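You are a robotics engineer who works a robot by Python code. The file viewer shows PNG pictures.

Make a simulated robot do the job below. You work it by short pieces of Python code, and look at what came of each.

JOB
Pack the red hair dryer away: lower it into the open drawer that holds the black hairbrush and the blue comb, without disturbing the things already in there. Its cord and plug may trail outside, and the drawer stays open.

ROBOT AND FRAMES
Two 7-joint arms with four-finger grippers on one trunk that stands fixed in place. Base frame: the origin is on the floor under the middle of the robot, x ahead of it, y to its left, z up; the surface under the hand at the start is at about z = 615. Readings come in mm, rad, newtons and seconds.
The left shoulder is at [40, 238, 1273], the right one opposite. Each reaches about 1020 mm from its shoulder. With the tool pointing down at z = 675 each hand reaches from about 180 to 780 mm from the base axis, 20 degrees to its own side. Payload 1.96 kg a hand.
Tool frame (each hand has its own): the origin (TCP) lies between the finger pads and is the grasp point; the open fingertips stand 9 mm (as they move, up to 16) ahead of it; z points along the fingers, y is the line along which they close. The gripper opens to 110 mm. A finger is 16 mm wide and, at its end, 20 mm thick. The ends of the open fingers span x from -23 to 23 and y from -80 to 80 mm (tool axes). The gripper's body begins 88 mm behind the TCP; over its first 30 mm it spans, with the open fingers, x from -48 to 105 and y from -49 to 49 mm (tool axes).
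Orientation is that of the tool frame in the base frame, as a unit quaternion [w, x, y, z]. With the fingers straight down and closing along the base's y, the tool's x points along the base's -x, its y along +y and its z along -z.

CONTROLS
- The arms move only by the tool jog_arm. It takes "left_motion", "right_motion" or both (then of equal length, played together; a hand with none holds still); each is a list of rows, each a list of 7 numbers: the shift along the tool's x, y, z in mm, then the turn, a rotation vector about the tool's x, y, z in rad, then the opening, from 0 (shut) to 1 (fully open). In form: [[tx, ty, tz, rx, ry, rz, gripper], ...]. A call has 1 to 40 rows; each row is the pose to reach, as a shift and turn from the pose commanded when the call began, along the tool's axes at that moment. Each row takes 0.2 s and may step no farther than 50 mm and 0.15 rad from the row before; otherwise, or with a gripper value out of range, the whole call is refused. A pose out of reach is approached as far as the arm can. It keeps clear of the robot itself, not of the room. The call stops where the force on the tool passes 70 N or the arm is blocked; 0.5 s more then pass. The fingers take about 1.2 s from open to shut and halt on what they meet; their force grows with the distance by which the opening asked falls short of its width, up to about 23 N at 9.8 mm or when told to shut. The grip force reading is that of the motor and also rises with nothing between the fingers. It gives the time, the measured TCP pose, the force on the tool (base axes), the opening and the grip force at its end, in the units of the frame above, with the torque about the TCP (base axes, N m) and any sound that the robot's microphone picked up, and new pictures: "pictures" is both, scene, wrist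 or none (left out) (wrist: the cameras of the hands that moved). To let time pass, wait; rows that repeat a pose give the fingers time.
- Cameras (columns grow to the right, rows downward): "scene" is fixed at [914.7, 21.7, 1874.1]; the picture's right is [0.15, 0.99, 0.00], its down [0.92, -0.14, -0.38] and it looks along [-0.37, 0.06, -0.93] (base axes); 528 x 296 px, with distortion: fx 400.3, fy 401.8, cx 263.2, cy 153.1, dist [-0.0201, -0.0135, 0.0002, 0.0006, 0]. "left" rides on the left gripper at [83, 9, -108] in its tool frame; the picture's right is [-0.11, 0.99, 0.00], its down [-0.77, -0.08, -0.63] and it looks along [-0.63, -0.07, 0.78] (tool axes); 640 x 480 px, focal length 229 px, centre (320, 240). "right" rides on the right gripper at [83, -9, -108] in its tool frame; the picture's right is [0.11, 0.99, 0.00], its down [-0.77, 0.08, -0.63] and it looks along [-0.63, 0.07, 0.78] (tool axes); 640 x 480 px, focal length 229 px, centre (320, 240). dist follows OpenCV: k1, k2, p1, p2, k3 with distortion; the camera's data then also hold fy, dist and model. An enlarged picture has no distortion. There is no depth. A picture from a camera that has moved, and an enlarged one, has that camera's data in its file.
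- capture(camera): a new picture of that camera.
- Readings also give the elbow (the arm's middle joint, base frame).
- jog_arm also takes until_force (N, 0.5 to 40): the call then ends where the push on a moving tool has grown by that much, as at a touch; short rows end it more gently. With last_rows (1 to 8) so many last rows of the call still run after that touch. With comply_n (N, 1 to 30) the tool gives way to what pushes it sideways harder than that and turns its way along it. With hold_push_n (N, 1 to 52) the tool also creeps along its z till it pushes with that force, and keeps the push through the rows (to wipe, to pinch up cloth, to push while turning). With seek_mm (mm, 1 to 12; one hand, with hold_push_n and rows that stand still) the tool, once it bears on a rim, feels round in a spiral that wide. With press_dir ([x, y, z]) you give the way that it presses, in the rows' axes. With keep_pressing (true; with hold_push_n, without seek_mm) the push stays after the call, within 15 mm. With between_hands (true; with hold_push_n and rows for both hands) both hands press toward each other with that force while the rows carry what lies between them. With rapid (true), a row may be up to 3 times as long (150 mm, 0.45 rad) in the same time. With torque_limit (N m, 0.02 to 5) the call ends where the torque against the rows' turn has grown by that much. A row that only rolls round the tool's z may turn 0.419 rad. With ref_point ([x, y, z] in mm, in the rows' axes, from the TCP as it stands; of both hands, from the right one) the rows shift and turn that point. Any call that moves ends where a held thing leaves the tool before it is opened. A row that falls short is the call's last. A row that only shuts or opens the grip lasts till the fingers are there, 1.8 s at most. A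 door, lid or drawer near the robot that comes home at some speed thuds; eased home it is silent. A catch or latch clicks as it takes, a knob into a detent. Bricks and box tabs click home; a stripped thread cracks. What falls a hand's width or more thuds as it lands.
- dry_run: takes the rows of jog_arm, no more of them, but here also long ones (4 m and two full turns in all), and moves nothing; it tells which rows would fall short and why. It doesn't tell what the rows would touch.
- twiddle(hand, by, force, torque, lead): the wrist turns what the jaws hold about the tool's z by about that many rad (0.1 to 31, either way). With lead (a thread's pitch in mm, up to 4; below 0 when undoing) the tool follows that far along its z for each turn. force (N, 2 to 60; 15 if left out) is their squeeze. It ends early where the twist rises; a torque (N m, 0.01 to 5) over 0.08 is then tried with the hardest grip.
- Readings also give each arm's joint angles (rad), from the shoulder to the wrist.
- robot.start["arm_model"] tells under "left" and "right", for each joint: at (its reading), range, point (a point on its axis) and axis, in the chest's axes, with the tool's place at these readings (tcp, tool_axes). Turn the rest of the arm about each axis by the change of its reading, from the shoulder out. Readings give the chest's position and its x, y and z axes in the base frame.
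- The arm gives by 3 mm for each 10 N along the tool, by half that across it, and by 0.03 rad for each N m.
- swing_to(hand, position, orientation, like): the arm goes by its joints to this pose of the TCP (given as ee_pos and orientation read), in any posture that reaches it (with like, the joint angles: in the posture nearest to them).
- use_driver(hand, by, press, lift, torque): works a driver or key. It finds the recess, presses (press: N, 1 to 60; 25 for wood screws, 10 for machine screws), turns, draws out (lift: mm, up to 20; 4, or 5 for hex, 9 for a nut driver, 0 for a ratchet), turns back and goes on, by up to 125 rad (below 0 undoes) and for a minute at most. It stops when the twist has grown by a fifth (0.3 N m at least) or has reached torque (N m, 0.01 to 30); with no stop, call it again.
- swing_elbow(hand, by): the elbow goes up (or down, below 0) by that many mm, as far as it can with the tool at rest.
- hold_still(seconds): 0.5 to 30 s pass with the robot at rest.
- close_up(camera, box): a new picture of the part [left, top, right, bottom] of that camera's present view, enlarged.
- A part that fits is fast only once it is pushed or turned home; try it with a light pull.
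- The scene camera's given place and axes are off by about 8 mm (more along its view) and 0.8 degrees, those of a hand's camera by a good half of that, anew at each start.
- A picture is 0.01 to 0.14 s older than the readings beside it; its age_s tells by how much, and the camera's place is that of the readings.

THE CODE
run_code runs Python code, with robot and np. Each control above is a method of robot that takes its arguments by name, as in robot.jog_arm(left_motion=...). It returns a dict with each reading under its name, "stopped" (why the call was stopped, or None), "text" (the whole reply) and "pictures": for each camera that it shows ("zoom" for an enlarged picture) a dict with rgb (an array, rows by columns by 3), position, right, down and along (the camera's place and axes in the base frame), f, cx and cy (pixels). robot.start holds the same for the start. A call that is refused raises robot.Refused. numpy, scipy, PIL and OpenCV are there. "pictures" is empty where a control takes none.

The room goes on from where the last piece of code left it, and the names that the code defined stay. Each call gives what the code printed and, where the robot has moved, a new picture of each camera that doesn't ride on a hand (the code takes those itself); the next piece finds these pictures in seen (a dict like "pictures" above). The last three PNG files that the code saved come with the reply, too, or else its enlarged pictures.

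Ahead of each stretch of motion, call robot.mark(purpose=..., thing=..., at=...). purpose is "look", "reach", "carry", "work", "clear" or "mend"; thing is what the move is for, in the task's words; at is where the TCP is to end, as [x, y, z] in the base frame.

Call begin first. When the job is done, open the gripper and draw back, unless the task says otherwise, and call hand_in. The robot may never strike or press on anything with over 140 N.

Request:
begin()

```text
The code runs in /workdir/runs/start0.
clock: 0.0
left_ee_pos: [464.6, 250.5, 1166.2]
left_orientation: [-0.001, -0.001, 1.0, 0.0]
left_ft_force: [-0.4, 0.2, 1.3]
left_ft_torque: [0.02, -0.01, -0.03]
left_grip_width: 109.8
left_finger_force: 0.0
left_joint angles: [1.855, 0.904, -1.578, 2.147, -1.984, 2.033, -2.566]
left_elbow: [325.2, 563.7, 1357.8]
right_ee_pos: [421.7, -147.1, 1229.6]
right_orientation: [0.0, 0.0, 1.0, 0.0]
right_ft_force: [1.1, 0.2, 0.3]
right_ft_torque: [0.02, 0.0, -0.04]
right_grip_width: 109.9
right_finger_force: 0.2
right_joint angles: [2.021, 0.672, -1.571, 2.173, -1.759, 1.955, -2.271]
right_elbow: [369.0, -487.1, 1432.8]
chest position: [-0.6, 0.1, 1273.0]
chest axes: [[1.0, 0.0, 0.0], [0.0, 1.0, 0.0], [0.0, 0.0, 1.0]]
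at 0 s; pictures: scene
```

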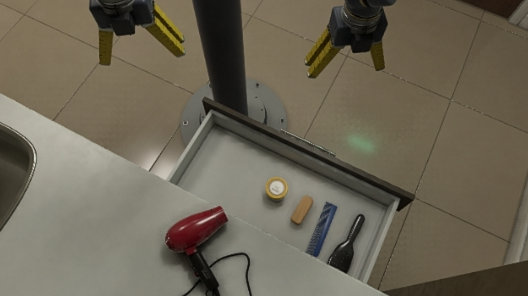

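```python
from PIL import Image
print(robot.start.keys())
print(robot.start['text'])
print(robot.start['arm_model'])
P={}
for c in ['scene','left','right']:
    r=robot.capture(camera=c)
    p=r['pictures'][c]; P[c]=p
    print(c,{k:v for k,v in p.items() if k!='rgb'})
    im=Image.fromarray(p['rgb'])
    if c=='scene': im=im.resize((1584,888),Image.LANCZOS)
    else: im=im.resize((1280,960),Image.LANCZOS)
    im.save(c+'0.png')
```

```text
dict_keys(['stopped', 'text', 'clock', 'left_ee_pos', 'left_orientation', 'left_ft_force', 'left_ft_torque', 'left_grip_width', 'left_finger_force', 'left_joint angles', 'left_elbow', 'right_ee_pos', 'right_orientation', 'right_ft_force', 'right_ft_torque', 'right_grip_width', 'right_finger_force', 'right_joint angles', 'right_elbow', 'chest position', 'chest axes', 'pictures', 'arm_model'])
clock: 0.0
left_ee_pos: [464.6, 250.5, 1166.2]
left_orientation: [-0.001, -0.001, 1.0, 0.0]
left_ft_force: [-0.4, 0.2, 1.3]
left_ft_torque: [0.02, -0.01, -0.03]
left_grip_width: 109.8
left_finger_force: 0.0
left_joint angles: [1.855, 0.904, -1.578, 2.147, -1.984, 2.033, -2.566]
left_elbow: [325.2, 563.7, 1357.8]
right_ee_pos: [421.7, -147.1, 1229.6]
right_orientation: [0.0, 0.0, 1.0, 0.0]
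right_ft_force: [1.1, 0.2, 0.3]
right_ft_torque: [0.02, 0.0, -0.04]
right_grip_width: 109.9
right_finger_force: 0.2
right_joint angles: [2.021, 0.672, -1.571, 2.173, -1.759, 1.955, -2.271]
right_elbow: [369.0, -487.1, 1432.8]
chest position: [-0.6, 0.1, 1273.0]
chest axes: [[1.0, 0.0, 0.0], [0.0, 1.0, 0.0], [0.0, 0.0, 1.0]]
{'left': {'at': [1.85441, 0.90373, -1.57725, 2.14728, -1.98496, 2.03366, -2.56598], 'range': [[-1.15192, 2.96706], [-0.40143, 2.56563], [-2.56563, 2.56563], [0.03491, 2.51327], [-2.86234, 2.86234], [-2.86234, 2.86234], [-3.00197, 3.00197]], 'point': [[40.0, 161.1, 0.0], [40.0, 238.3, 0.0], [118.8, 342.6, 23.0], [327.8, 565.5, 83.7], [392.0, 472.1, 101.6], [464.4, 250.9, 121.4], [464.4, 250.9, 66.4]], 'axis': [[0.0, -1.0, 0.0], [-0.2799, 0.0, 0.96], [-0.5939, -0.7857, -0.1731], [0.2749, 0.004, -0.9615], [-0.3101, 0.9469, -0.0847], [0.4705, 0.727, 0.5], [0.0001, 0.0001, 1.0]], 'slides': [False, False, False, False, False, False, False], 'tcp': [464.4, 250.9, -106.4], 'tool_axes': [[-1.0, -0.0012, 0.0001], [-0.0012, 1.0, -0.0001], [-0.0001, -0.0001, -1.0]]}, 'right': {'at': [2.02039, 0.67195, -1.57027, 2.17346, -1.75999, 1.95425, -2.27085], 'range': [[-1.15192, 2.96706], [-0.40143, 2.56563], [-2.56563, 2.56563], [0.03491, 2.51327], [-2.86234, 2.86234], [-2.86234, 2.86234], [-3.00197, 3.00197]], 'point': [[40.0, -161.1, 0.0], [40.0, -238.3, 0.0], [133.6, -321.0, 45.2], [370.4, -487.9, 159.5], [407.0, -380.5, 177.2], [421.5, -147.5, 184.3], [421.5, -147.5, 129.3]], 'axis': [[0.0, -1.0, 0.0], [0.4347, 0.0, -0.9006], [0.7048, -0.6225, 0.3402], [-0.435, -0.0004, 0.9005], [0.0621, 0.9976, 0.0305], [-0.6621, 0.5579, -0.5004], [0.0004, 0.0001, -1.0]], 'slides': [False, False, False, False, False, False, False], 'tcp': [421.6, -147.5, -43.5], 'tool_axes': [[-1.0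, 0.0, -0.0004], [0.0, 1.0, 0.0001], [0.0004, 0.0001, -1.0]]}}
scene {'position': array([ 914.7,   21.7, 1874.1]), 'right': array([0.1465, 0.9892, 0.    ]), 'down': array([ 0.9163, -0.1357, -0.3768]), 'along': array([-0.3728,  0.0552, -0.9263]), 'f': 400.3, 'cx': 263.2, 'cy': 153.1, 'fy': 401.8, 'dist': array([-0.0201, -0.0135,  0.0002,  0.0006,  0.    ]), 'model': 'radial', 'age_s': 0.03}
left {'position': array([ 380.5,  260.3, 1275. ]), 'right': array([ 0.105 ,  0.9944, -0.0013]), 'down': array([ 0.7721, -0.0807,  0.6304]), 'along': array([ 0.6268, -0.0672, -0.7763]), 'f': 228.7, 'cx': 320.0, 'cy': 240.0, 'age_s': 0.042}
right {'position': array([ 338.3, -156.6, 1337.1]), 'right': array([-1.064e-01,  9.943e-01,  1.000e-04]), 'down': array([0.772 , 0.0826, 0.6302]), 'along': array([ 0.6266,  0.0672, -0.7765]), 'f': 228.7, 'cx': 320.0, 'cy': 240.0, 'age_s': 0.049}
at 0 s; pictures: scene0.png, left0.png, right0.png
```

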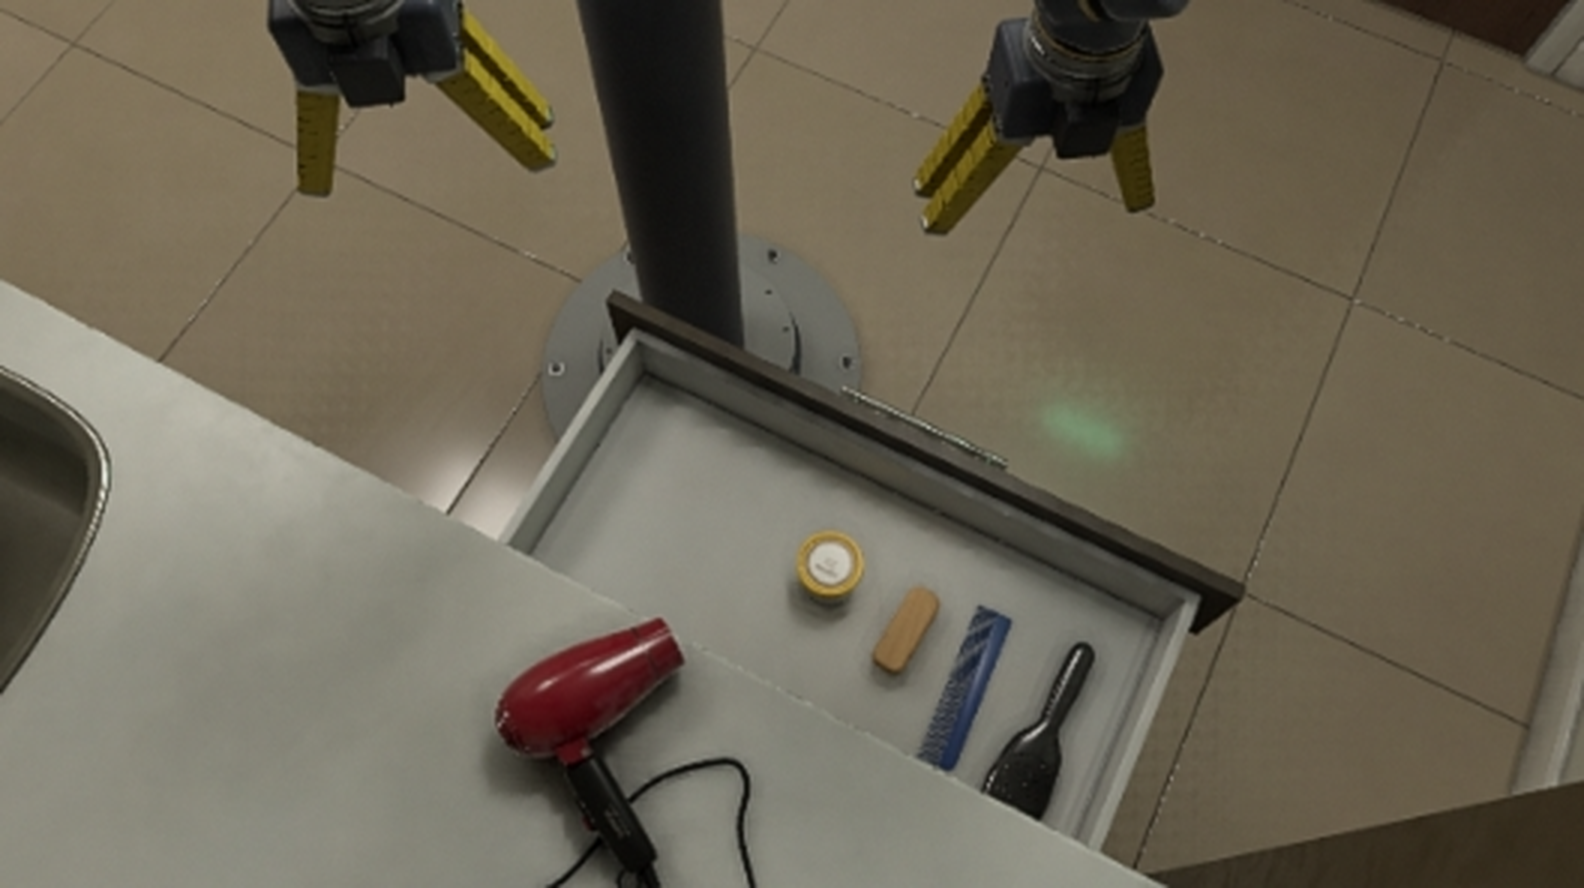

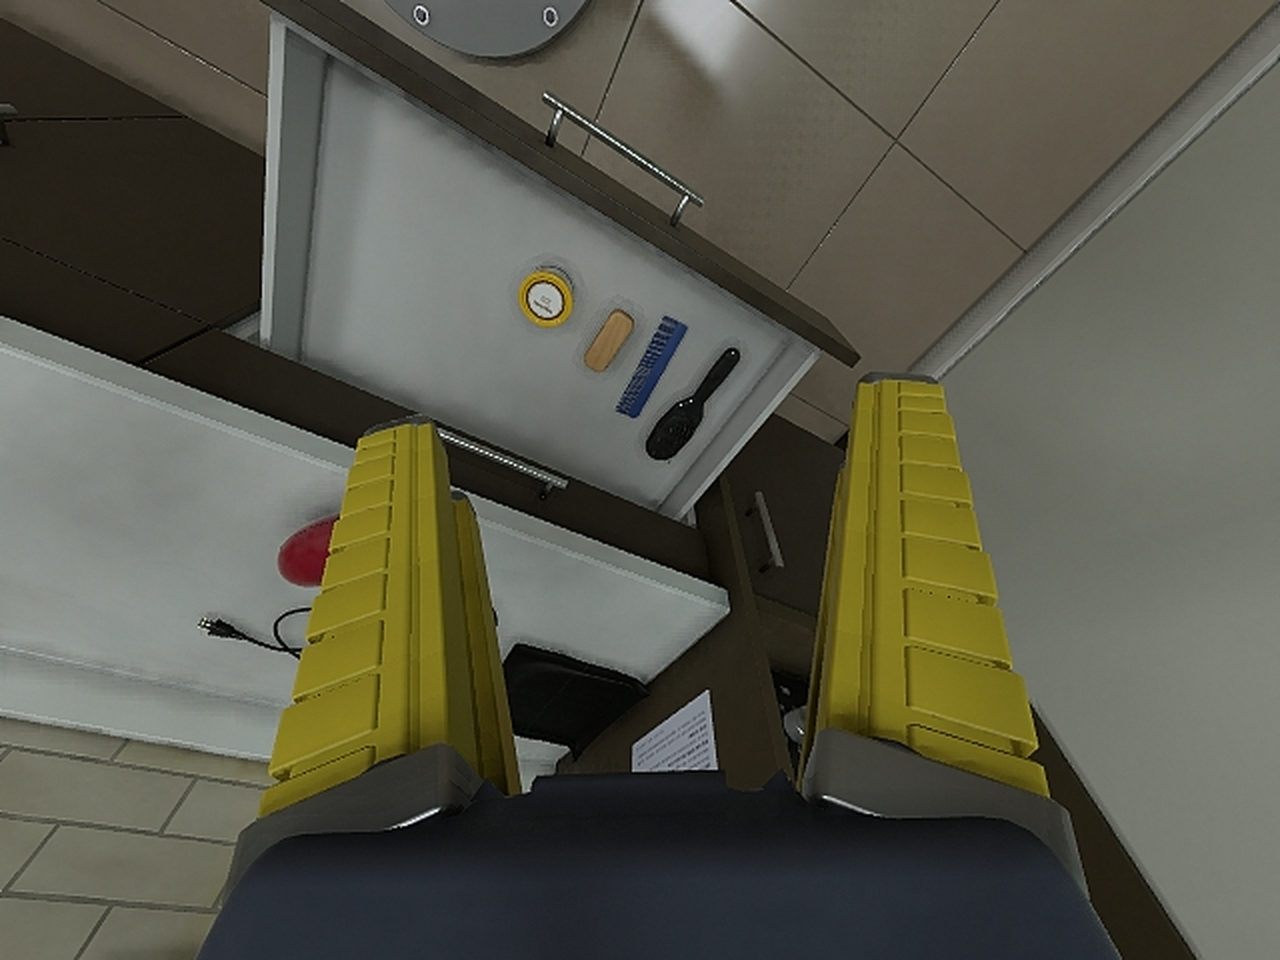

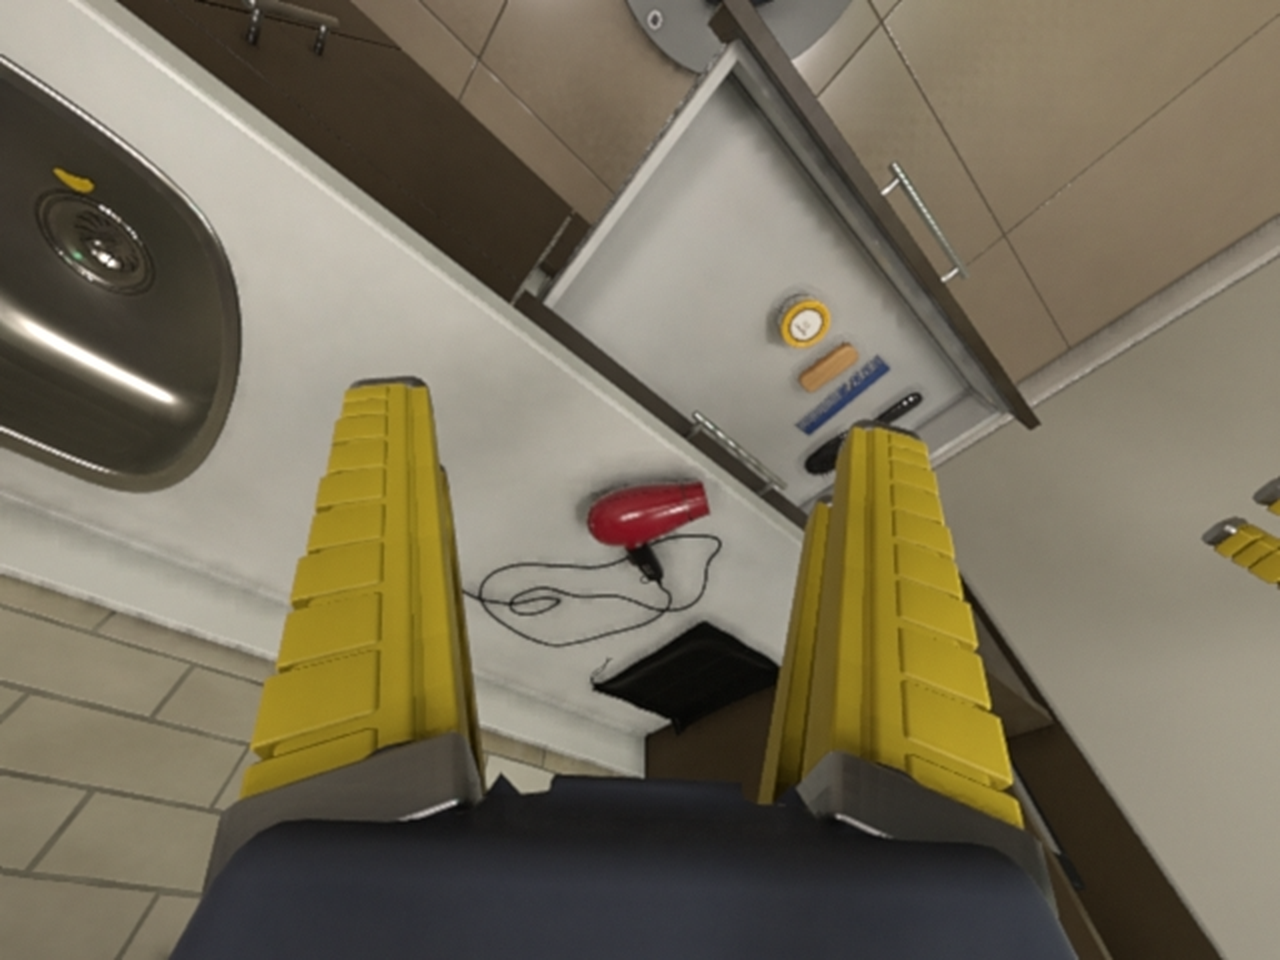

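```python
Z={}
def zoom(name,cam,box,save=True):
    r=robot.close_up(camera=cam,box=box)
    p=r['pictures']['zoom']; Z[name]=p
    print(name,p['rgb'].shape,{k:v for k,v in p.items() if k!='rgb'})
    if save: Image.fromarray(p['rgb']).save(name+'.png')
    return p
zoom('s_dry','scene',[150,190,270,296])
zoom('r_dry','right',[215,215,395,350])
zoom('s_drw','scene',[150,85,430,296])
```

```text
s_dry (296, 528, 3) {'position': array([ 914.7,   21.7, 1874.1]), 'right': array([0.1465, 0.9892, 0.    ]), 'down': array([ 0.9163, -0.1357, -0.3768]), 'along': array([-0.3728,  0.0552, -0.9263]), 'f': 1115.1, 'cx': 413.0, 'cy': -102.6, 'age_s': 0.03}
r_dry (480, 640, 3) {'position': array([ 338.3, -156.6, 1337.1]), 'right': array([-1.064e-01,  9.943e-01,  1.000e-04]), 'down': array([0.772 , 0.0826, 0.6302]), 'along': array([ 0.6266,  0.0672, -0.7765]), 'f': 813.1, 'cx': 373.3, 'cy': 88.9, 'age_s': 0.049}
s_drw (296, 528, 3) {'position': array([ 914.7,   21.7, 1874.1]), 'right': array([0.1465, 0.9892, 0.    ]), 'down': array([ 0.9163, -0.1357, -0.3768]), 'along': array([-0.3728,  0.0552, -0.9263]), 'f': 560.7, 'cx': 226.1, 'cy': 95.3, 'age_s': 0.03}
at 0 s; pictures: s_dry.png, r_dry.png, s_drw.png
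```

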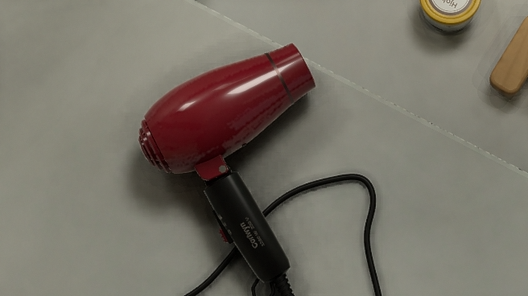

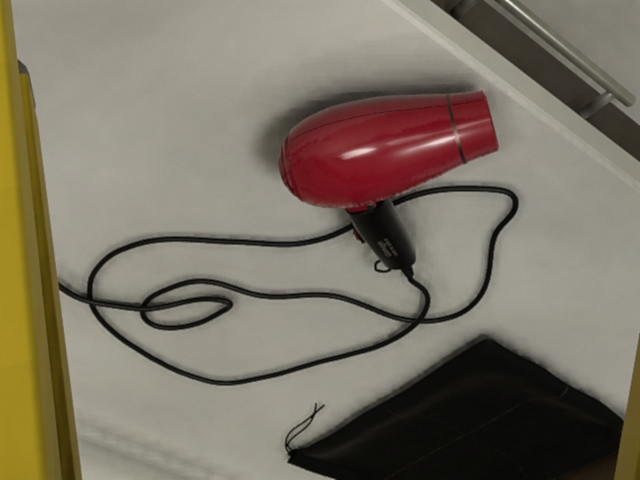

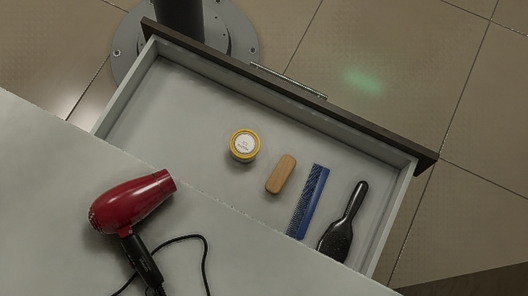

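```python
import cv2
def ray(p,u,v):
    f=p['f']; fy=p.get('fy',f)
    if 'dist' in p:
        K=np.array([[f,0,p['cx']],[0,fy,p['cy']],[0,0,1]])
        x,y=cv2.undistortPoints(np.array([[[u,v]]],float),K,np.array(p['dist']))[0,0]
    else:
        x=(u-p['cx'])/f; y=(v-p['cy'])/fy
    d=np.array(p['along'])+x*np.array(p['right'])+y*np.array(p['down'])
    return np.array(p['position'],float),d/np.linalg.norm(d)
def tri(rays):
    A=np.zeros((3,3));b=np.zeros(3)
    for o,d in rays:
        M=np.eye(3)-np.outer(d,d);A+=M;b+=M@o
    X=np.linalg.solve(A,b)
    return X,[round(float(np.linalg.norm(np.cross(X-o,d))),1) for o,d in rays]
def onz(p,u,v,z):
    o,d=ray(p,u,v); return o+d*(z-o[2])/d[2]
def proj(p,X):
    d=np.array(X,float)-p['position']
    x=d@p['right']/(d@p['along']); y=d@p['down']/(d@p['along'])
    if 'dist' in p:
        k=p['dist']; r2=x*x+y*y; s=1+k[0]*r2+k[1]*r2*r2; x*=s;y*=s
    return np.array([p['cx']+p['f']*x,p['cy']+p.get('fy',p['f'])*y])
def S(u,v): return ray(P['scene'],(u+.5)/3-.5,(v+.5)/3-.5)
def L(u,v): return ray(P['left'],(u+.5)/2-.5,(v+.5)/2-.5)
def R(u,v): return ray(P['right'],(u+.5)/2-.5,(v+.5)/2-.5)
np.set_printoptions(precision=1,suppress=True)
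pts={'jar':[S(830,565),L(546,298),R(805,323)],
'cornerR':[S(637,333),L(278,20),R(737,48)],
'cornerL':[S(1195,598),L(818,349),R(1010,412)],
'h1':[S(843,390),L(544,96),R(895,165)],
'h2':[S(1005,463),L(702,203),R(963,275)],
'floorR':[S(645,375),L(330,57)],
'combtop':[S(995,612),L(677,321),R(884,362)],
'brush end':[S(1083,645),L(735,350),R(919,396)],
'wood':[S(906,630),L(609,340),R(829,366)],
'noz1':[ray(Z['s_dry'],293,43),ray(Z['r_dry'],483,91)],
'noz2':[ray(Z['s_dry'],315,86),ray(Z['r_dry'],498,150)],
'cordbend':[ray(Z['s_dry'],366,180),ray(Z['r_dry'],512,193)],
'handleend':[ray(Z['s_dry'],276,277),ray(Z['r_dry'],405,267)],
'switch':[ray(Z['s_dry'],224,235),ray(Z['r_dry'],358,237)],
'topdrawer h1':[L(440,433),R(694,414)],
'topdrawer h2':[L(568,485),R(785,485)],
}
for k,v in pts.items(): print(k,*tri(v))
zoom('l_drw','left',[110,0,440,280])
zoom('r_drw','right',[240,0,540,270])
zoom('s_dry2','scene',[160,200,250,296])
```

```text
jar [554.9 115.5 665.9] [3.8, 2.8, 4.4]
cornerR [279.1 -57.6 703.7] [9.1, 7.3, 7.2]
cornerL [649.5 470.4 699.5] [3.7, 4.5, 0.9]
h1 [357.  161.2 663.4] [4.7, 2.9, 4.0]
h2 [468.8 320.4 657.7] [7.3, 3.8, 6.9]
floorR [303.3 -49.  655.5] [6.3, 6.3]
combtop [618.8 285.1 622.5] [3.4, 2.0, 4.0]
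brush end [668.8 367.8 630.2] [3.1, 1.2, 3.9]
wood [628.1 186.  642. ] [2.4, 2.7, 2.8]
noz1 [656.7 -48.3 934.1] [3.7, 3.7]
noz2 [698.6 -32.1 943.2] [2.5, 2.5]
cordbend [776.4  -0.6 905.4] [2.6, 2.6]
handleend [843.9 -78.2 929.5] [0.9, 0.9]
switch [ 806.2 -117.5  934.4] [0.5, 0.5]
topdrawer h1 [680.2 -41.6 758.7] [6.5, 6.5]
topdrawer h2 [770.3 117.4 786.2] [1.9, 1.9]
l_drw (480, 640, 3) {'position': array([ 380.5,  260.3, 1275. ]), 'right': array([ 0.1,  1. , -0. ]), 'down': array([ 0.8, -0.1,  0.6]), 'along': array([ 0.6, -0.1, -0.8]), 'f': 392.0, 'cx': 397.1, 'cy': 411.4, 'age_s': 0.042}
r_drw (480, 640, 3) {'position': array([ 338.3, -156.6, 1337.1]), 'right': array([-0.1,  1. ,  0. ]), 'down': array([0.8, 0.1, 0.6]), 'along': array([ 0.6,  0.1, -0.8]), 'f': 406.5, 'cx': 195.6, 'cy': 426.7, 'age_s': 0.049}
s_dry2 (296, 528, 3) {'position': array([ 914.7,   21.7, 1874.1]), 'right': array([0.1, 1. , 0. ]), 'down': array([ 0.9, -0.1, -0.4]), 'along': array([-0.4,  0.1, -0.9]), 'f': 1231.9, 'cx': 443.8, 'cy': -144.0, 'age_s': 0.03}
at 0 s; pictures: l_drw.png, r_drw.png, s_dry2.png
```

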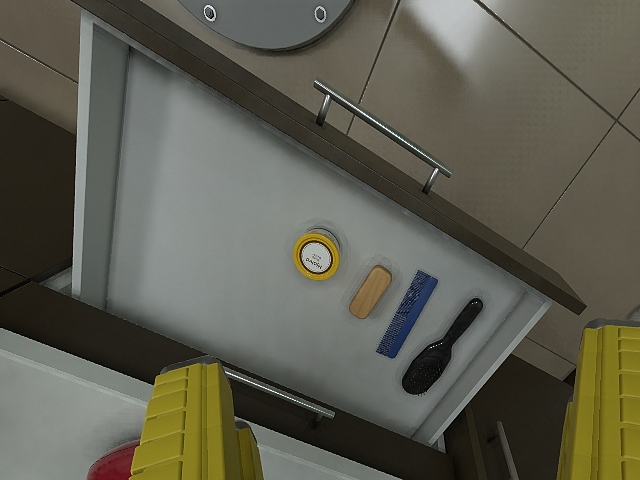

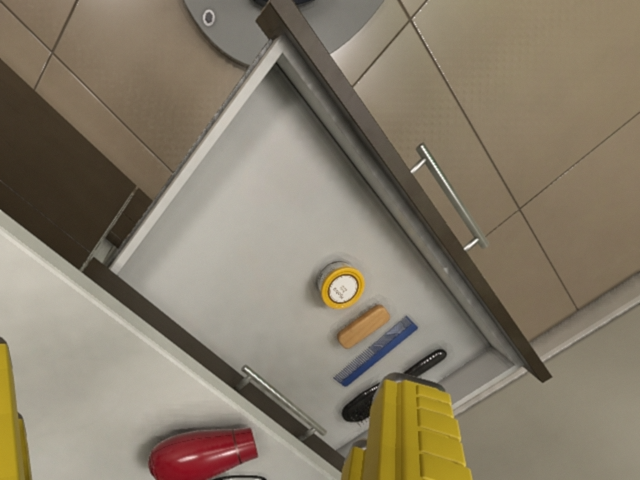

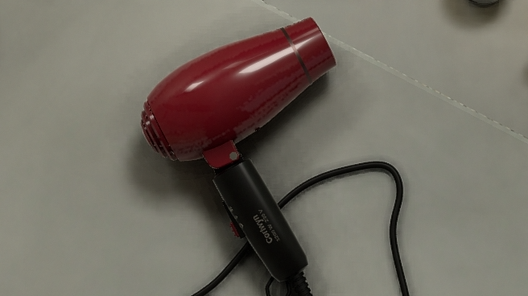

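```python
np.set_printoptions(precision=3,suppress=True)
def mosaic(cam,box,scale):
    # high-res rectified (pinhole) picture assembled from close-ups
    p0=P[cam]; H,W=p0['rgb'].shape[:2]
    f=p0['f']*scale
    l,t,r_,b=box
    w=int((r_-l)*scale);h=int((b-t)*scale)
    out=np.zeros((h,w,3),np.uint8)
    cx=(p0['cx']-l)*scale; cy=(p0['cy']-t)*scale
    tw=W/scale; th=H/scale
    nx=int(np.ceil((r_-l)/(tw*0.85))); ny=int(np.ceil((b-t)/(th*0.85)))
    for i in range(nx):
        for j in range(ny):
            x0=min(max(0,l+i*tw*0.85-2),W-tw); y0=min(max(0,t+j*th*0.85-2),H-th)
            z=robot.close_up(camera=cam,box=[int(x0),int(y0),int(x0+tw),int(y0+th)])['pictures']['zoom']
            s=f/z['f']
            M=np.array([[s,0,cx-s*z['cx']],[0,s,cy-s*z['cy']]])
            im=cv2.warpAffine(z['rgb'],M,(w,h),flags=cv2.INTER_CUBIC)
            m=cv2.warpAffine(np.full(z['rgb'].shape[:2],255,np.uint8),M,(w,h),flags=cv2.INTER_NEAREST)
            m=cv2.erode(m,np.ones((5,5),np.uint8))>0
            out[m]=im[m]
    return dict(rgb=out,position=z['position'],right=z['right'],down=z['down'],along=z['along'],f=f,cx=cx,cy=cy)
M={}
M['s']=mosaic('scene',[60,0,440,296],4)
M['l']=mosaic('left',[80,0,450,350],4)
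M['r']=mosaic('right',[200,0,540,370],4)
for k in M: Image.fromarray(M[k]['rgb']).save('m_'+k+'.png'); print(M[k]['rgb'].shape)
```

```text
(1184, 1520, 3)
(1400, 1480, 3)
(1480, 1360, 3)
at 0 s; pictures: m_s.png, m_l.png, m_r.png
```

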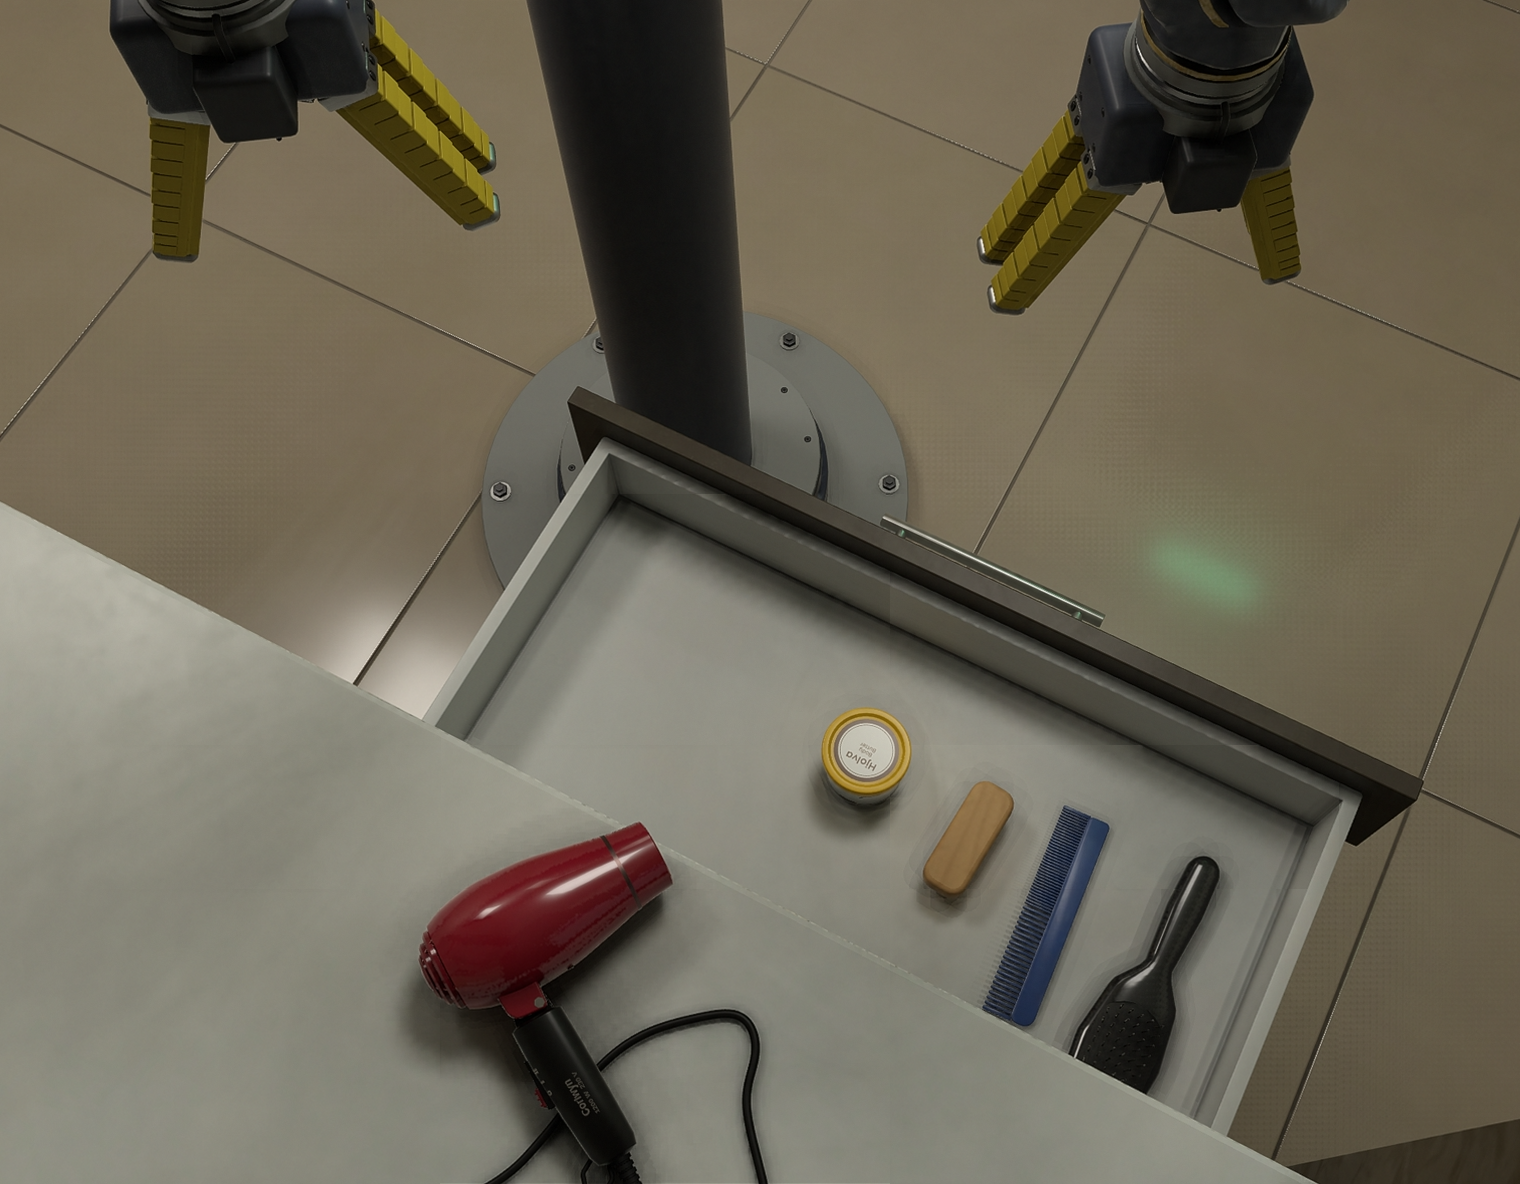

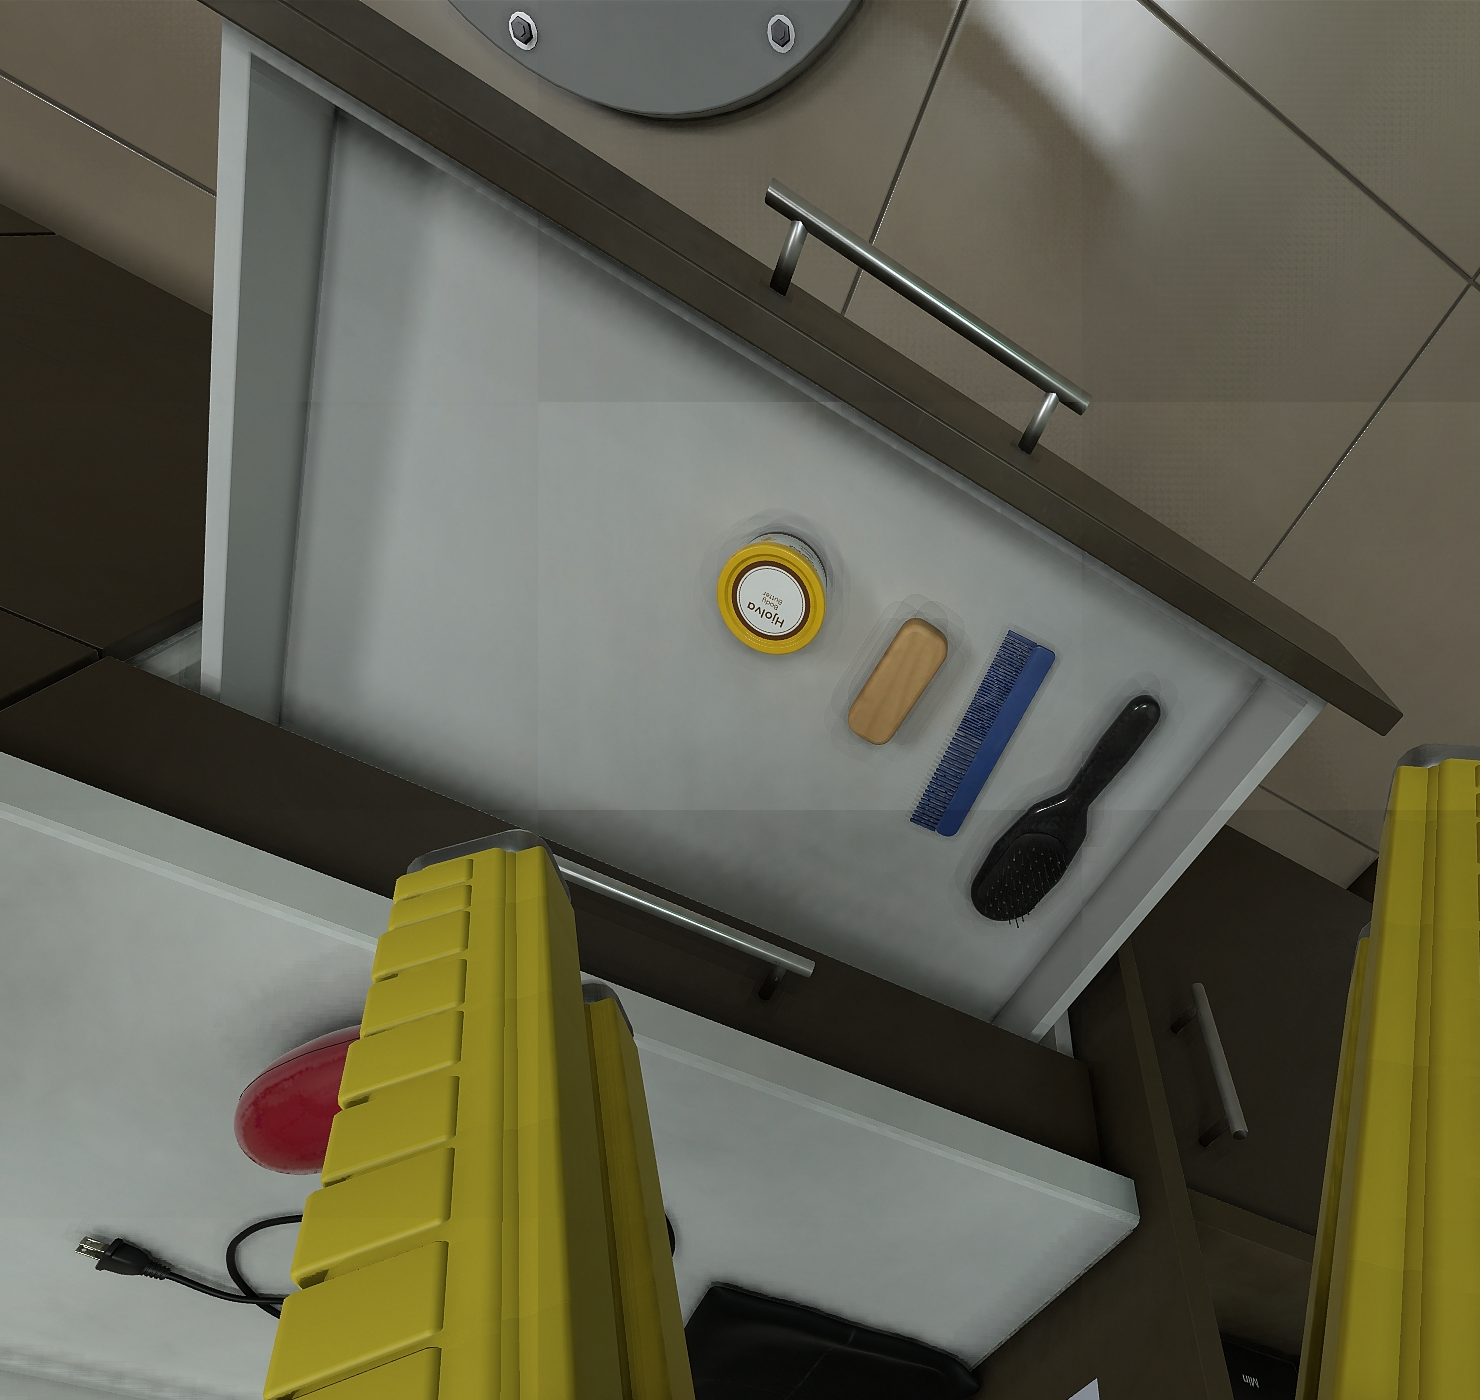

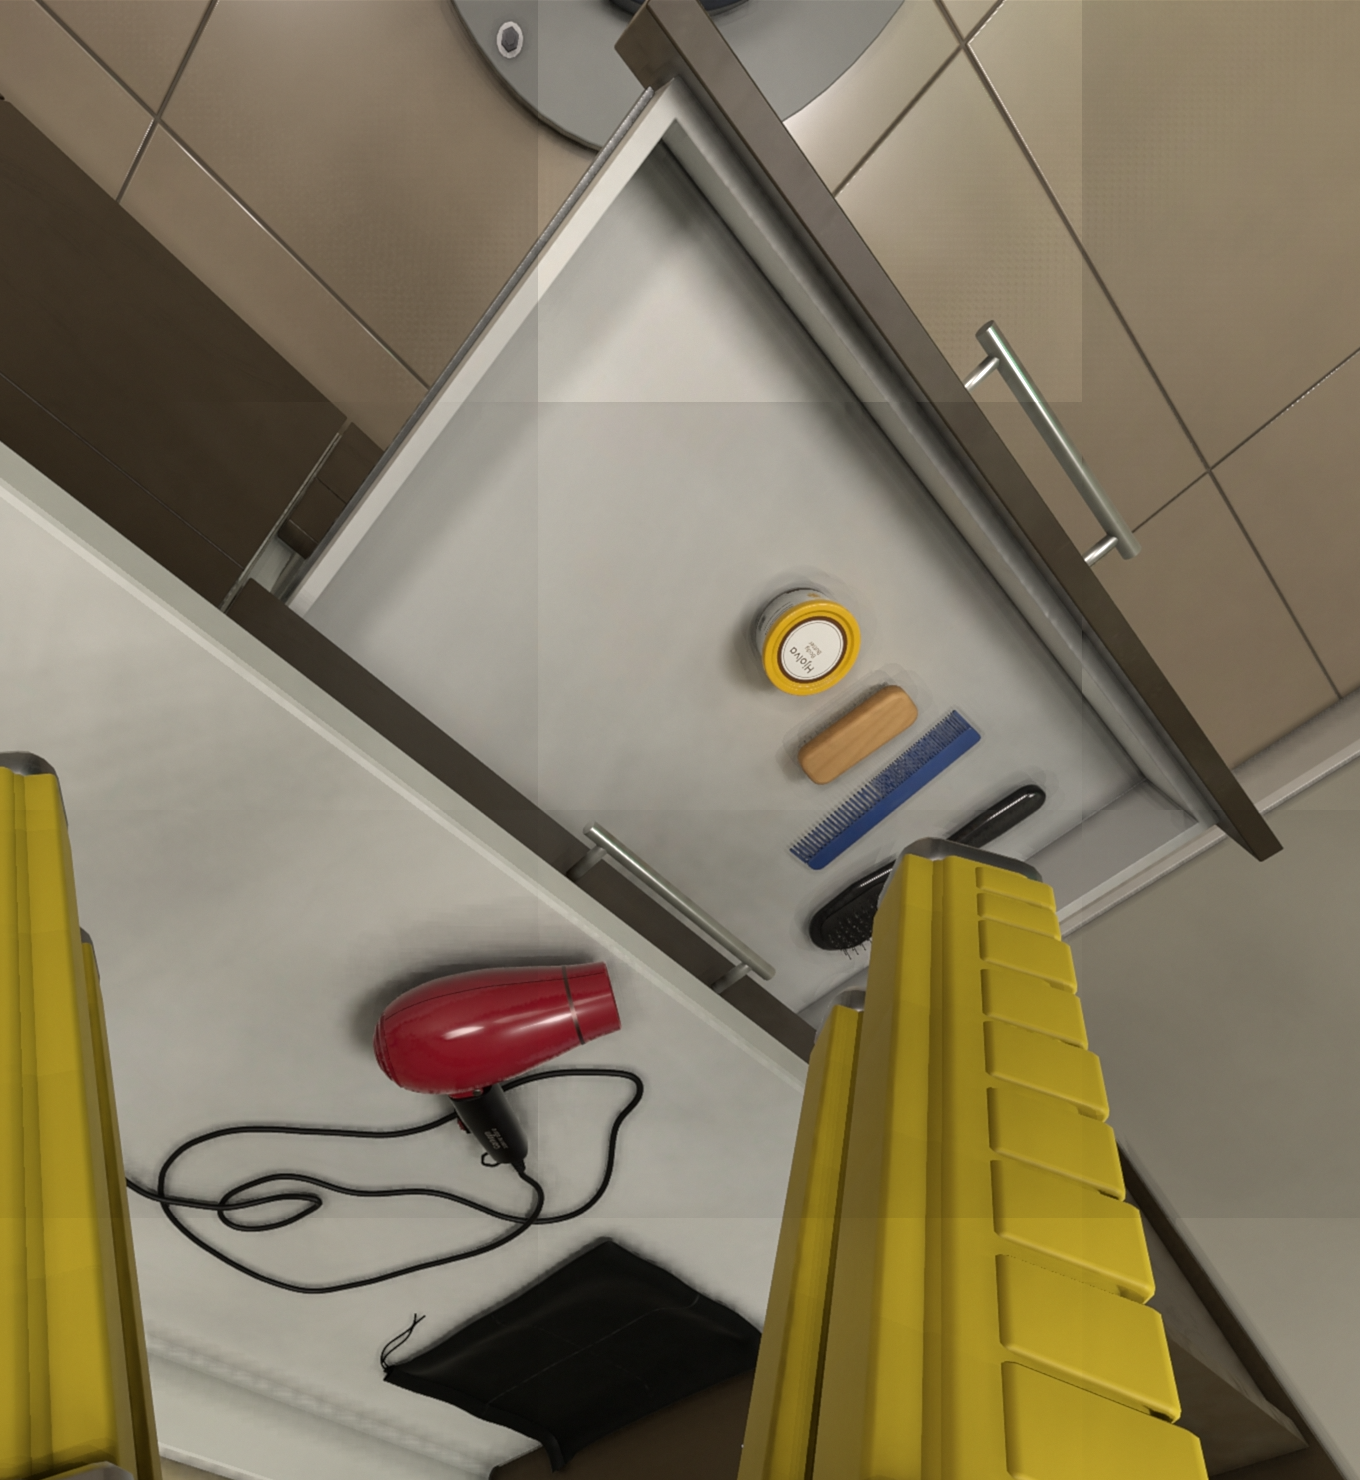

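```python
from scipy.optimize import least_squares
from scipy.spatial.transform import Rotation as Rot
for k,l in {'s':[(1148,224),(1422,792),(767,65),(889,484),(500,490),(789,341)],'l':[(1474,282),(523,31),(781,33)],'r':[(1210,470),(964,45),(158,119),(510,39)]}.items():
    for uv in l: print(k,uv,onz(M[k],*uv,0).round(0),onz(M[k],*uv,15).round(0))
```

```text
s (1148, 224) [-352.  684.    0.] [-342.  679.   15.]
s (1422, 792) [500. 827.   0.] [503. 821.  15.]
s (767, 65) [-707.  194.    0.] [-694.  193.   15.]
s (889, 484) [ -4. 258.   0.] [  3. 256.  15.]
s (500, 490) [ -70. -245.    0.] [ -62. -243.   15.]
s (789, 341) [-238.  160.    0.] [-228.  159.   15.]
l (1474, 282) [497. 825.   0.] [495. 819.  15.]
l (523, 31) [ 194. -154.    0.] [ 196. -149.   15.]
l (781, 33) [222.  98.   0.] [224. 100.  15.]
r (1210, 470) [492. 823.   0.] [490. 812.  15.]
r (964, 45) [146. 329.   0.] [149. 323.  15.]
r (158, 119) [ 293. -510.    0.] [ 294. -506.   15.]
r (510, 39) [ 192. -141.    0.] [ 194. -141.   15.]
at 0 s; pictures: none, as the robot has not moved
```

```python
obs={
'jar':dict(s=(866,749),l=(771,598),r=(811,647)),
'itR':dict(s=(612,454),l=(251,52),r=(677,120)),
'ifR':dict(s=(619,497),r=(663,137)),
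'itL':dict(s=(1343,799),r=(1200,822)),
'ifL':dict(s=(1311,826),r=(1145,779)),
'c1':dict(s=(1065,806),l=(1009,630),r=(955,710)),
'c2':dict(s=(1109,824),l=(1055,652),r=(980,737)),
'c3':dict(s=(983,1010),l=(910,823),r=(790,852)),
'c4':dict(s=(1030,1025),l=(954,836),r=(816,869)),
'h1':dict(s=(884,521),l=(771,190),r=(985,328)),
'h2':dict(s=(1102,620),l=(1085,407),r=(1131,551)),
'fp1':dict(s=(1423,782),l=(1403,714),r=(1282,848)),
'fp2':dict(s=(1416,798),l=(1386,735),r=(1262,860)),
'tile':dict(s=(1422,792),l=(1474,282),r=(1210,470)),
'th2':dict(l=(812,969),r=(771,975)),
'bolt1':dict(l=(523,31),r=(510,39)),
'noz1':dict(s=(640,822),r=(605,962)),
'sw':dict(s=(541,1098),r=(461,1127)),
'bend':dict(s=(742,1018),r=(637,1078)),
'hend':dict(s=(618,1156),r=(516,1161)),
}
def adj(p,x):
    Rm=Rot.from_rotvec(x[3:6]).as_matrix()
    q=dict(p); q['position']=p['position']+x[:3]
    for a in ['right','down','along']: q[a]=Rm@p[a]
    return q
names=list(obs)
X0=np.array([tri([ray(M[c],*uv) for c,uv in obs[n].items()])[0] for n in names])
def res(x):
    cams={c:adj(M[c],x[6*i:6*i+6]) for i,c in enumerate('slr')}
    X=x[18:].reshape(-1,3); r=[]
    for n,Xn in zip(names,X):
        for c,uv in obs[n].items(): r+=list((proj(cams[c],Xn)-uv)/(4 if n in('noz1','bend','hend','sw') else 2))
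    r+=list(x[0:3]/6)+list(x[3:6]/0.009)+list(x[6:9]/3)+list(x[9:12]/0.005)+list(x[12:15]/3)+list(x[15:18]/0.005)
    r.append(X[names.index('tile')][2]/1)
    # base bolts are opposite one another
    a=onz(cams['s'],889,484,15);b=onz(cams['s'],500,490,15)
    return np.array(r)
sol=least_squares(res,np.r_[np.zeros(18),X0.ravel()],x_scale=np.r_[([1]*3+[.001]*3)*3,np.ones(X0.size)])
print(sol.cost,sol.x[:18].reshape(3,6))
C={c:adj(M[c],sol.x[6*i:6*i+6]) for i,c in enumerate('slr')}
XX=dict(zip(names,sol.x[18:].reshape(-1,3)))
for n in names: print(n,XX[n].round(1),[ (proj(C[c],XX[n])-uv).round(0) for c,uv in obs[n].items()])
for c,uv in [('s',(889,484)),('s',(500,490)),('s',(789,341)),('l',(523,31)),('l',(781,33)),('r',(510,39))]:
    q=onz(C[c],*uv,15);print(q.round(0),np.hypot(*q[:2]),np.degrees(np.arctan2(q[1],q[0])))
def ortho(p,z,xr,yr,s=2,grid=50):
    xs=np.arange(xr[0],xr[1],1/s); ys=np.arange(yr[0],yr[1],1/s)
    Y,X=np.meshgrid(ys,xs)
    D=np.stack([X,Y,np.full_like(X,z)],-1)-p['position']
    w=D@p['along']; u=p['cx']+p['f']*(D@p['right'])/w; v=p['cy']+p['f']*(D@p['down'])/w
    im=cv2.remap(p['rgb'],u.astype('f4'),v.astype('f4'),cv2.INTER_CUBIC)
    for x in range(int(np.ceil(xr[0]/grid)*grid),xr[1],grid):
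        r_=int((x-xr[0])*s); im[r_,::3]=(0,255,255); cv2.putText(im,str(x),(2,r_-2),0,0.45,(0,255,255),1)
    for y in range(int(np.ceil(yr[0]/grid)*grid),yr[1],grid):
        c_=int((y-yr[0])*s); im[::3,c_]=(0,255,255); cv2.putText(im,str(y),(c_+2,12),0,0.45,(0,255,255),1)
    return im
Image.fromarray(ortho(C['s'],935,(560,900),(-260,100),3)).save('o1.png')
Image.fromarray(ortho(C['r'],900,(400,1250),(-550,300),1.3)).save('o2.png')
Image.fromarray(ortho(C['l'],617,(220,950),(-300,550),1.3)).save('o3.png')
```

```text
11.119145191994612 [[ 6.327 -2.092 -9.291  0.003 -0.001  0.009]
 [-0.068 -1.152  2.376 -0.001 -0.001  0.   ]
 [-1.514  1.675  0.705 -0.    -0.005 -0.001]]
jar [559.4 115.1 667.3] [array([-0.,  1.]), array([-1., -0.]), array([ 1., -0.])]
itR [289.5 -56.9 694.5] [array([-1.,  1.]), array([-0.,  1.]), array([ 1., -1.])]
ifR [293.3 -55.1 628.5] [array([ 3., -2.]), array([-2.,  0.])]
itL [655.4 463.  695.6] [array([-0.,  0.]), array([ 0., -0.])]
ifL [656.5 460.2 622. ] [array([ 0., -0.]), array([-0.,  0.])]
c1 [613.3 269.1 620.8] [array([-1., -0.]), array([1., 0.]), array([-0., -0.])]
c2 [633.1 300.8 620.9] [array([-1.,  0.]), array([0., 1.]), array([ 1., -1.])]
c3 [762.  176.4 622.2] [array([ 0., -0.]), array([ 0., -0.]), array([-1.,  0.])]
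c4 [778.6 209.6 620.2] [array([0., 1.]), array([-1., -1.]), array([2., 0.])]
h1 [359.9 160.9 653.2] [array([-0.,  0.]), array([ 0., -0.]), array([0., 0.])]
h2 [474.2 321.8 655.9] [array([-1.,  1.]), array([ 0., -2.]), array([1., 2.])]
fp1 [656.9 514.6 723.1] [array([-0., -0.]), array([0., 0.]), array([-0., -0.])]
fp2 [668.8 505.1 725. ] [array([-0.,  0.]), array([-0., -1.]), array([0., 1.])]
tile [499.2 824.7  -0.1] [array([ 0., -2.]), array([0., 0.]), array([-1.,  1.])]
th2 [766.5 116.1 798.4] [array([0., 1.]), array([ 0., -1.])]
bolt1 [ 202.6 -139.9   52.9] [array([ 0., -0.]), array([-0.,  0.])]
noz1 [664.4 -47.1 928. ] [array([-1.,  0.]), array([ 1., -0.])]
sw [ 815.3 -117.1  930.4] [array([-0.,  0.]), array([ 1., -0.])]
bend [783.3  -0.2 903.8] [array([ 1., -0.]), array([-1.,  0.])]
hend [851.6 -76.5 927.5] [array([ 1., -0.]), array([-2.,  0.])]
[ 13. 250.  15.] 250.4403074643734 87.04668882034576
[ -47. -247.   15.] 251.406698211512 -100.69800112800235
[-217.  151.   15.] 263.7172241468776 145.18345755644083
[ 197. -152.   15.] 249.18102853713313 -37.671094631880365
[225.  98.  15.] 245.2478268812147 23.4339101041766
[ 199. -139.   15.] 242.5605717791034 -35.075040203592785
at 0 s; pictures: o1.png, o2.png, o3.png
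```

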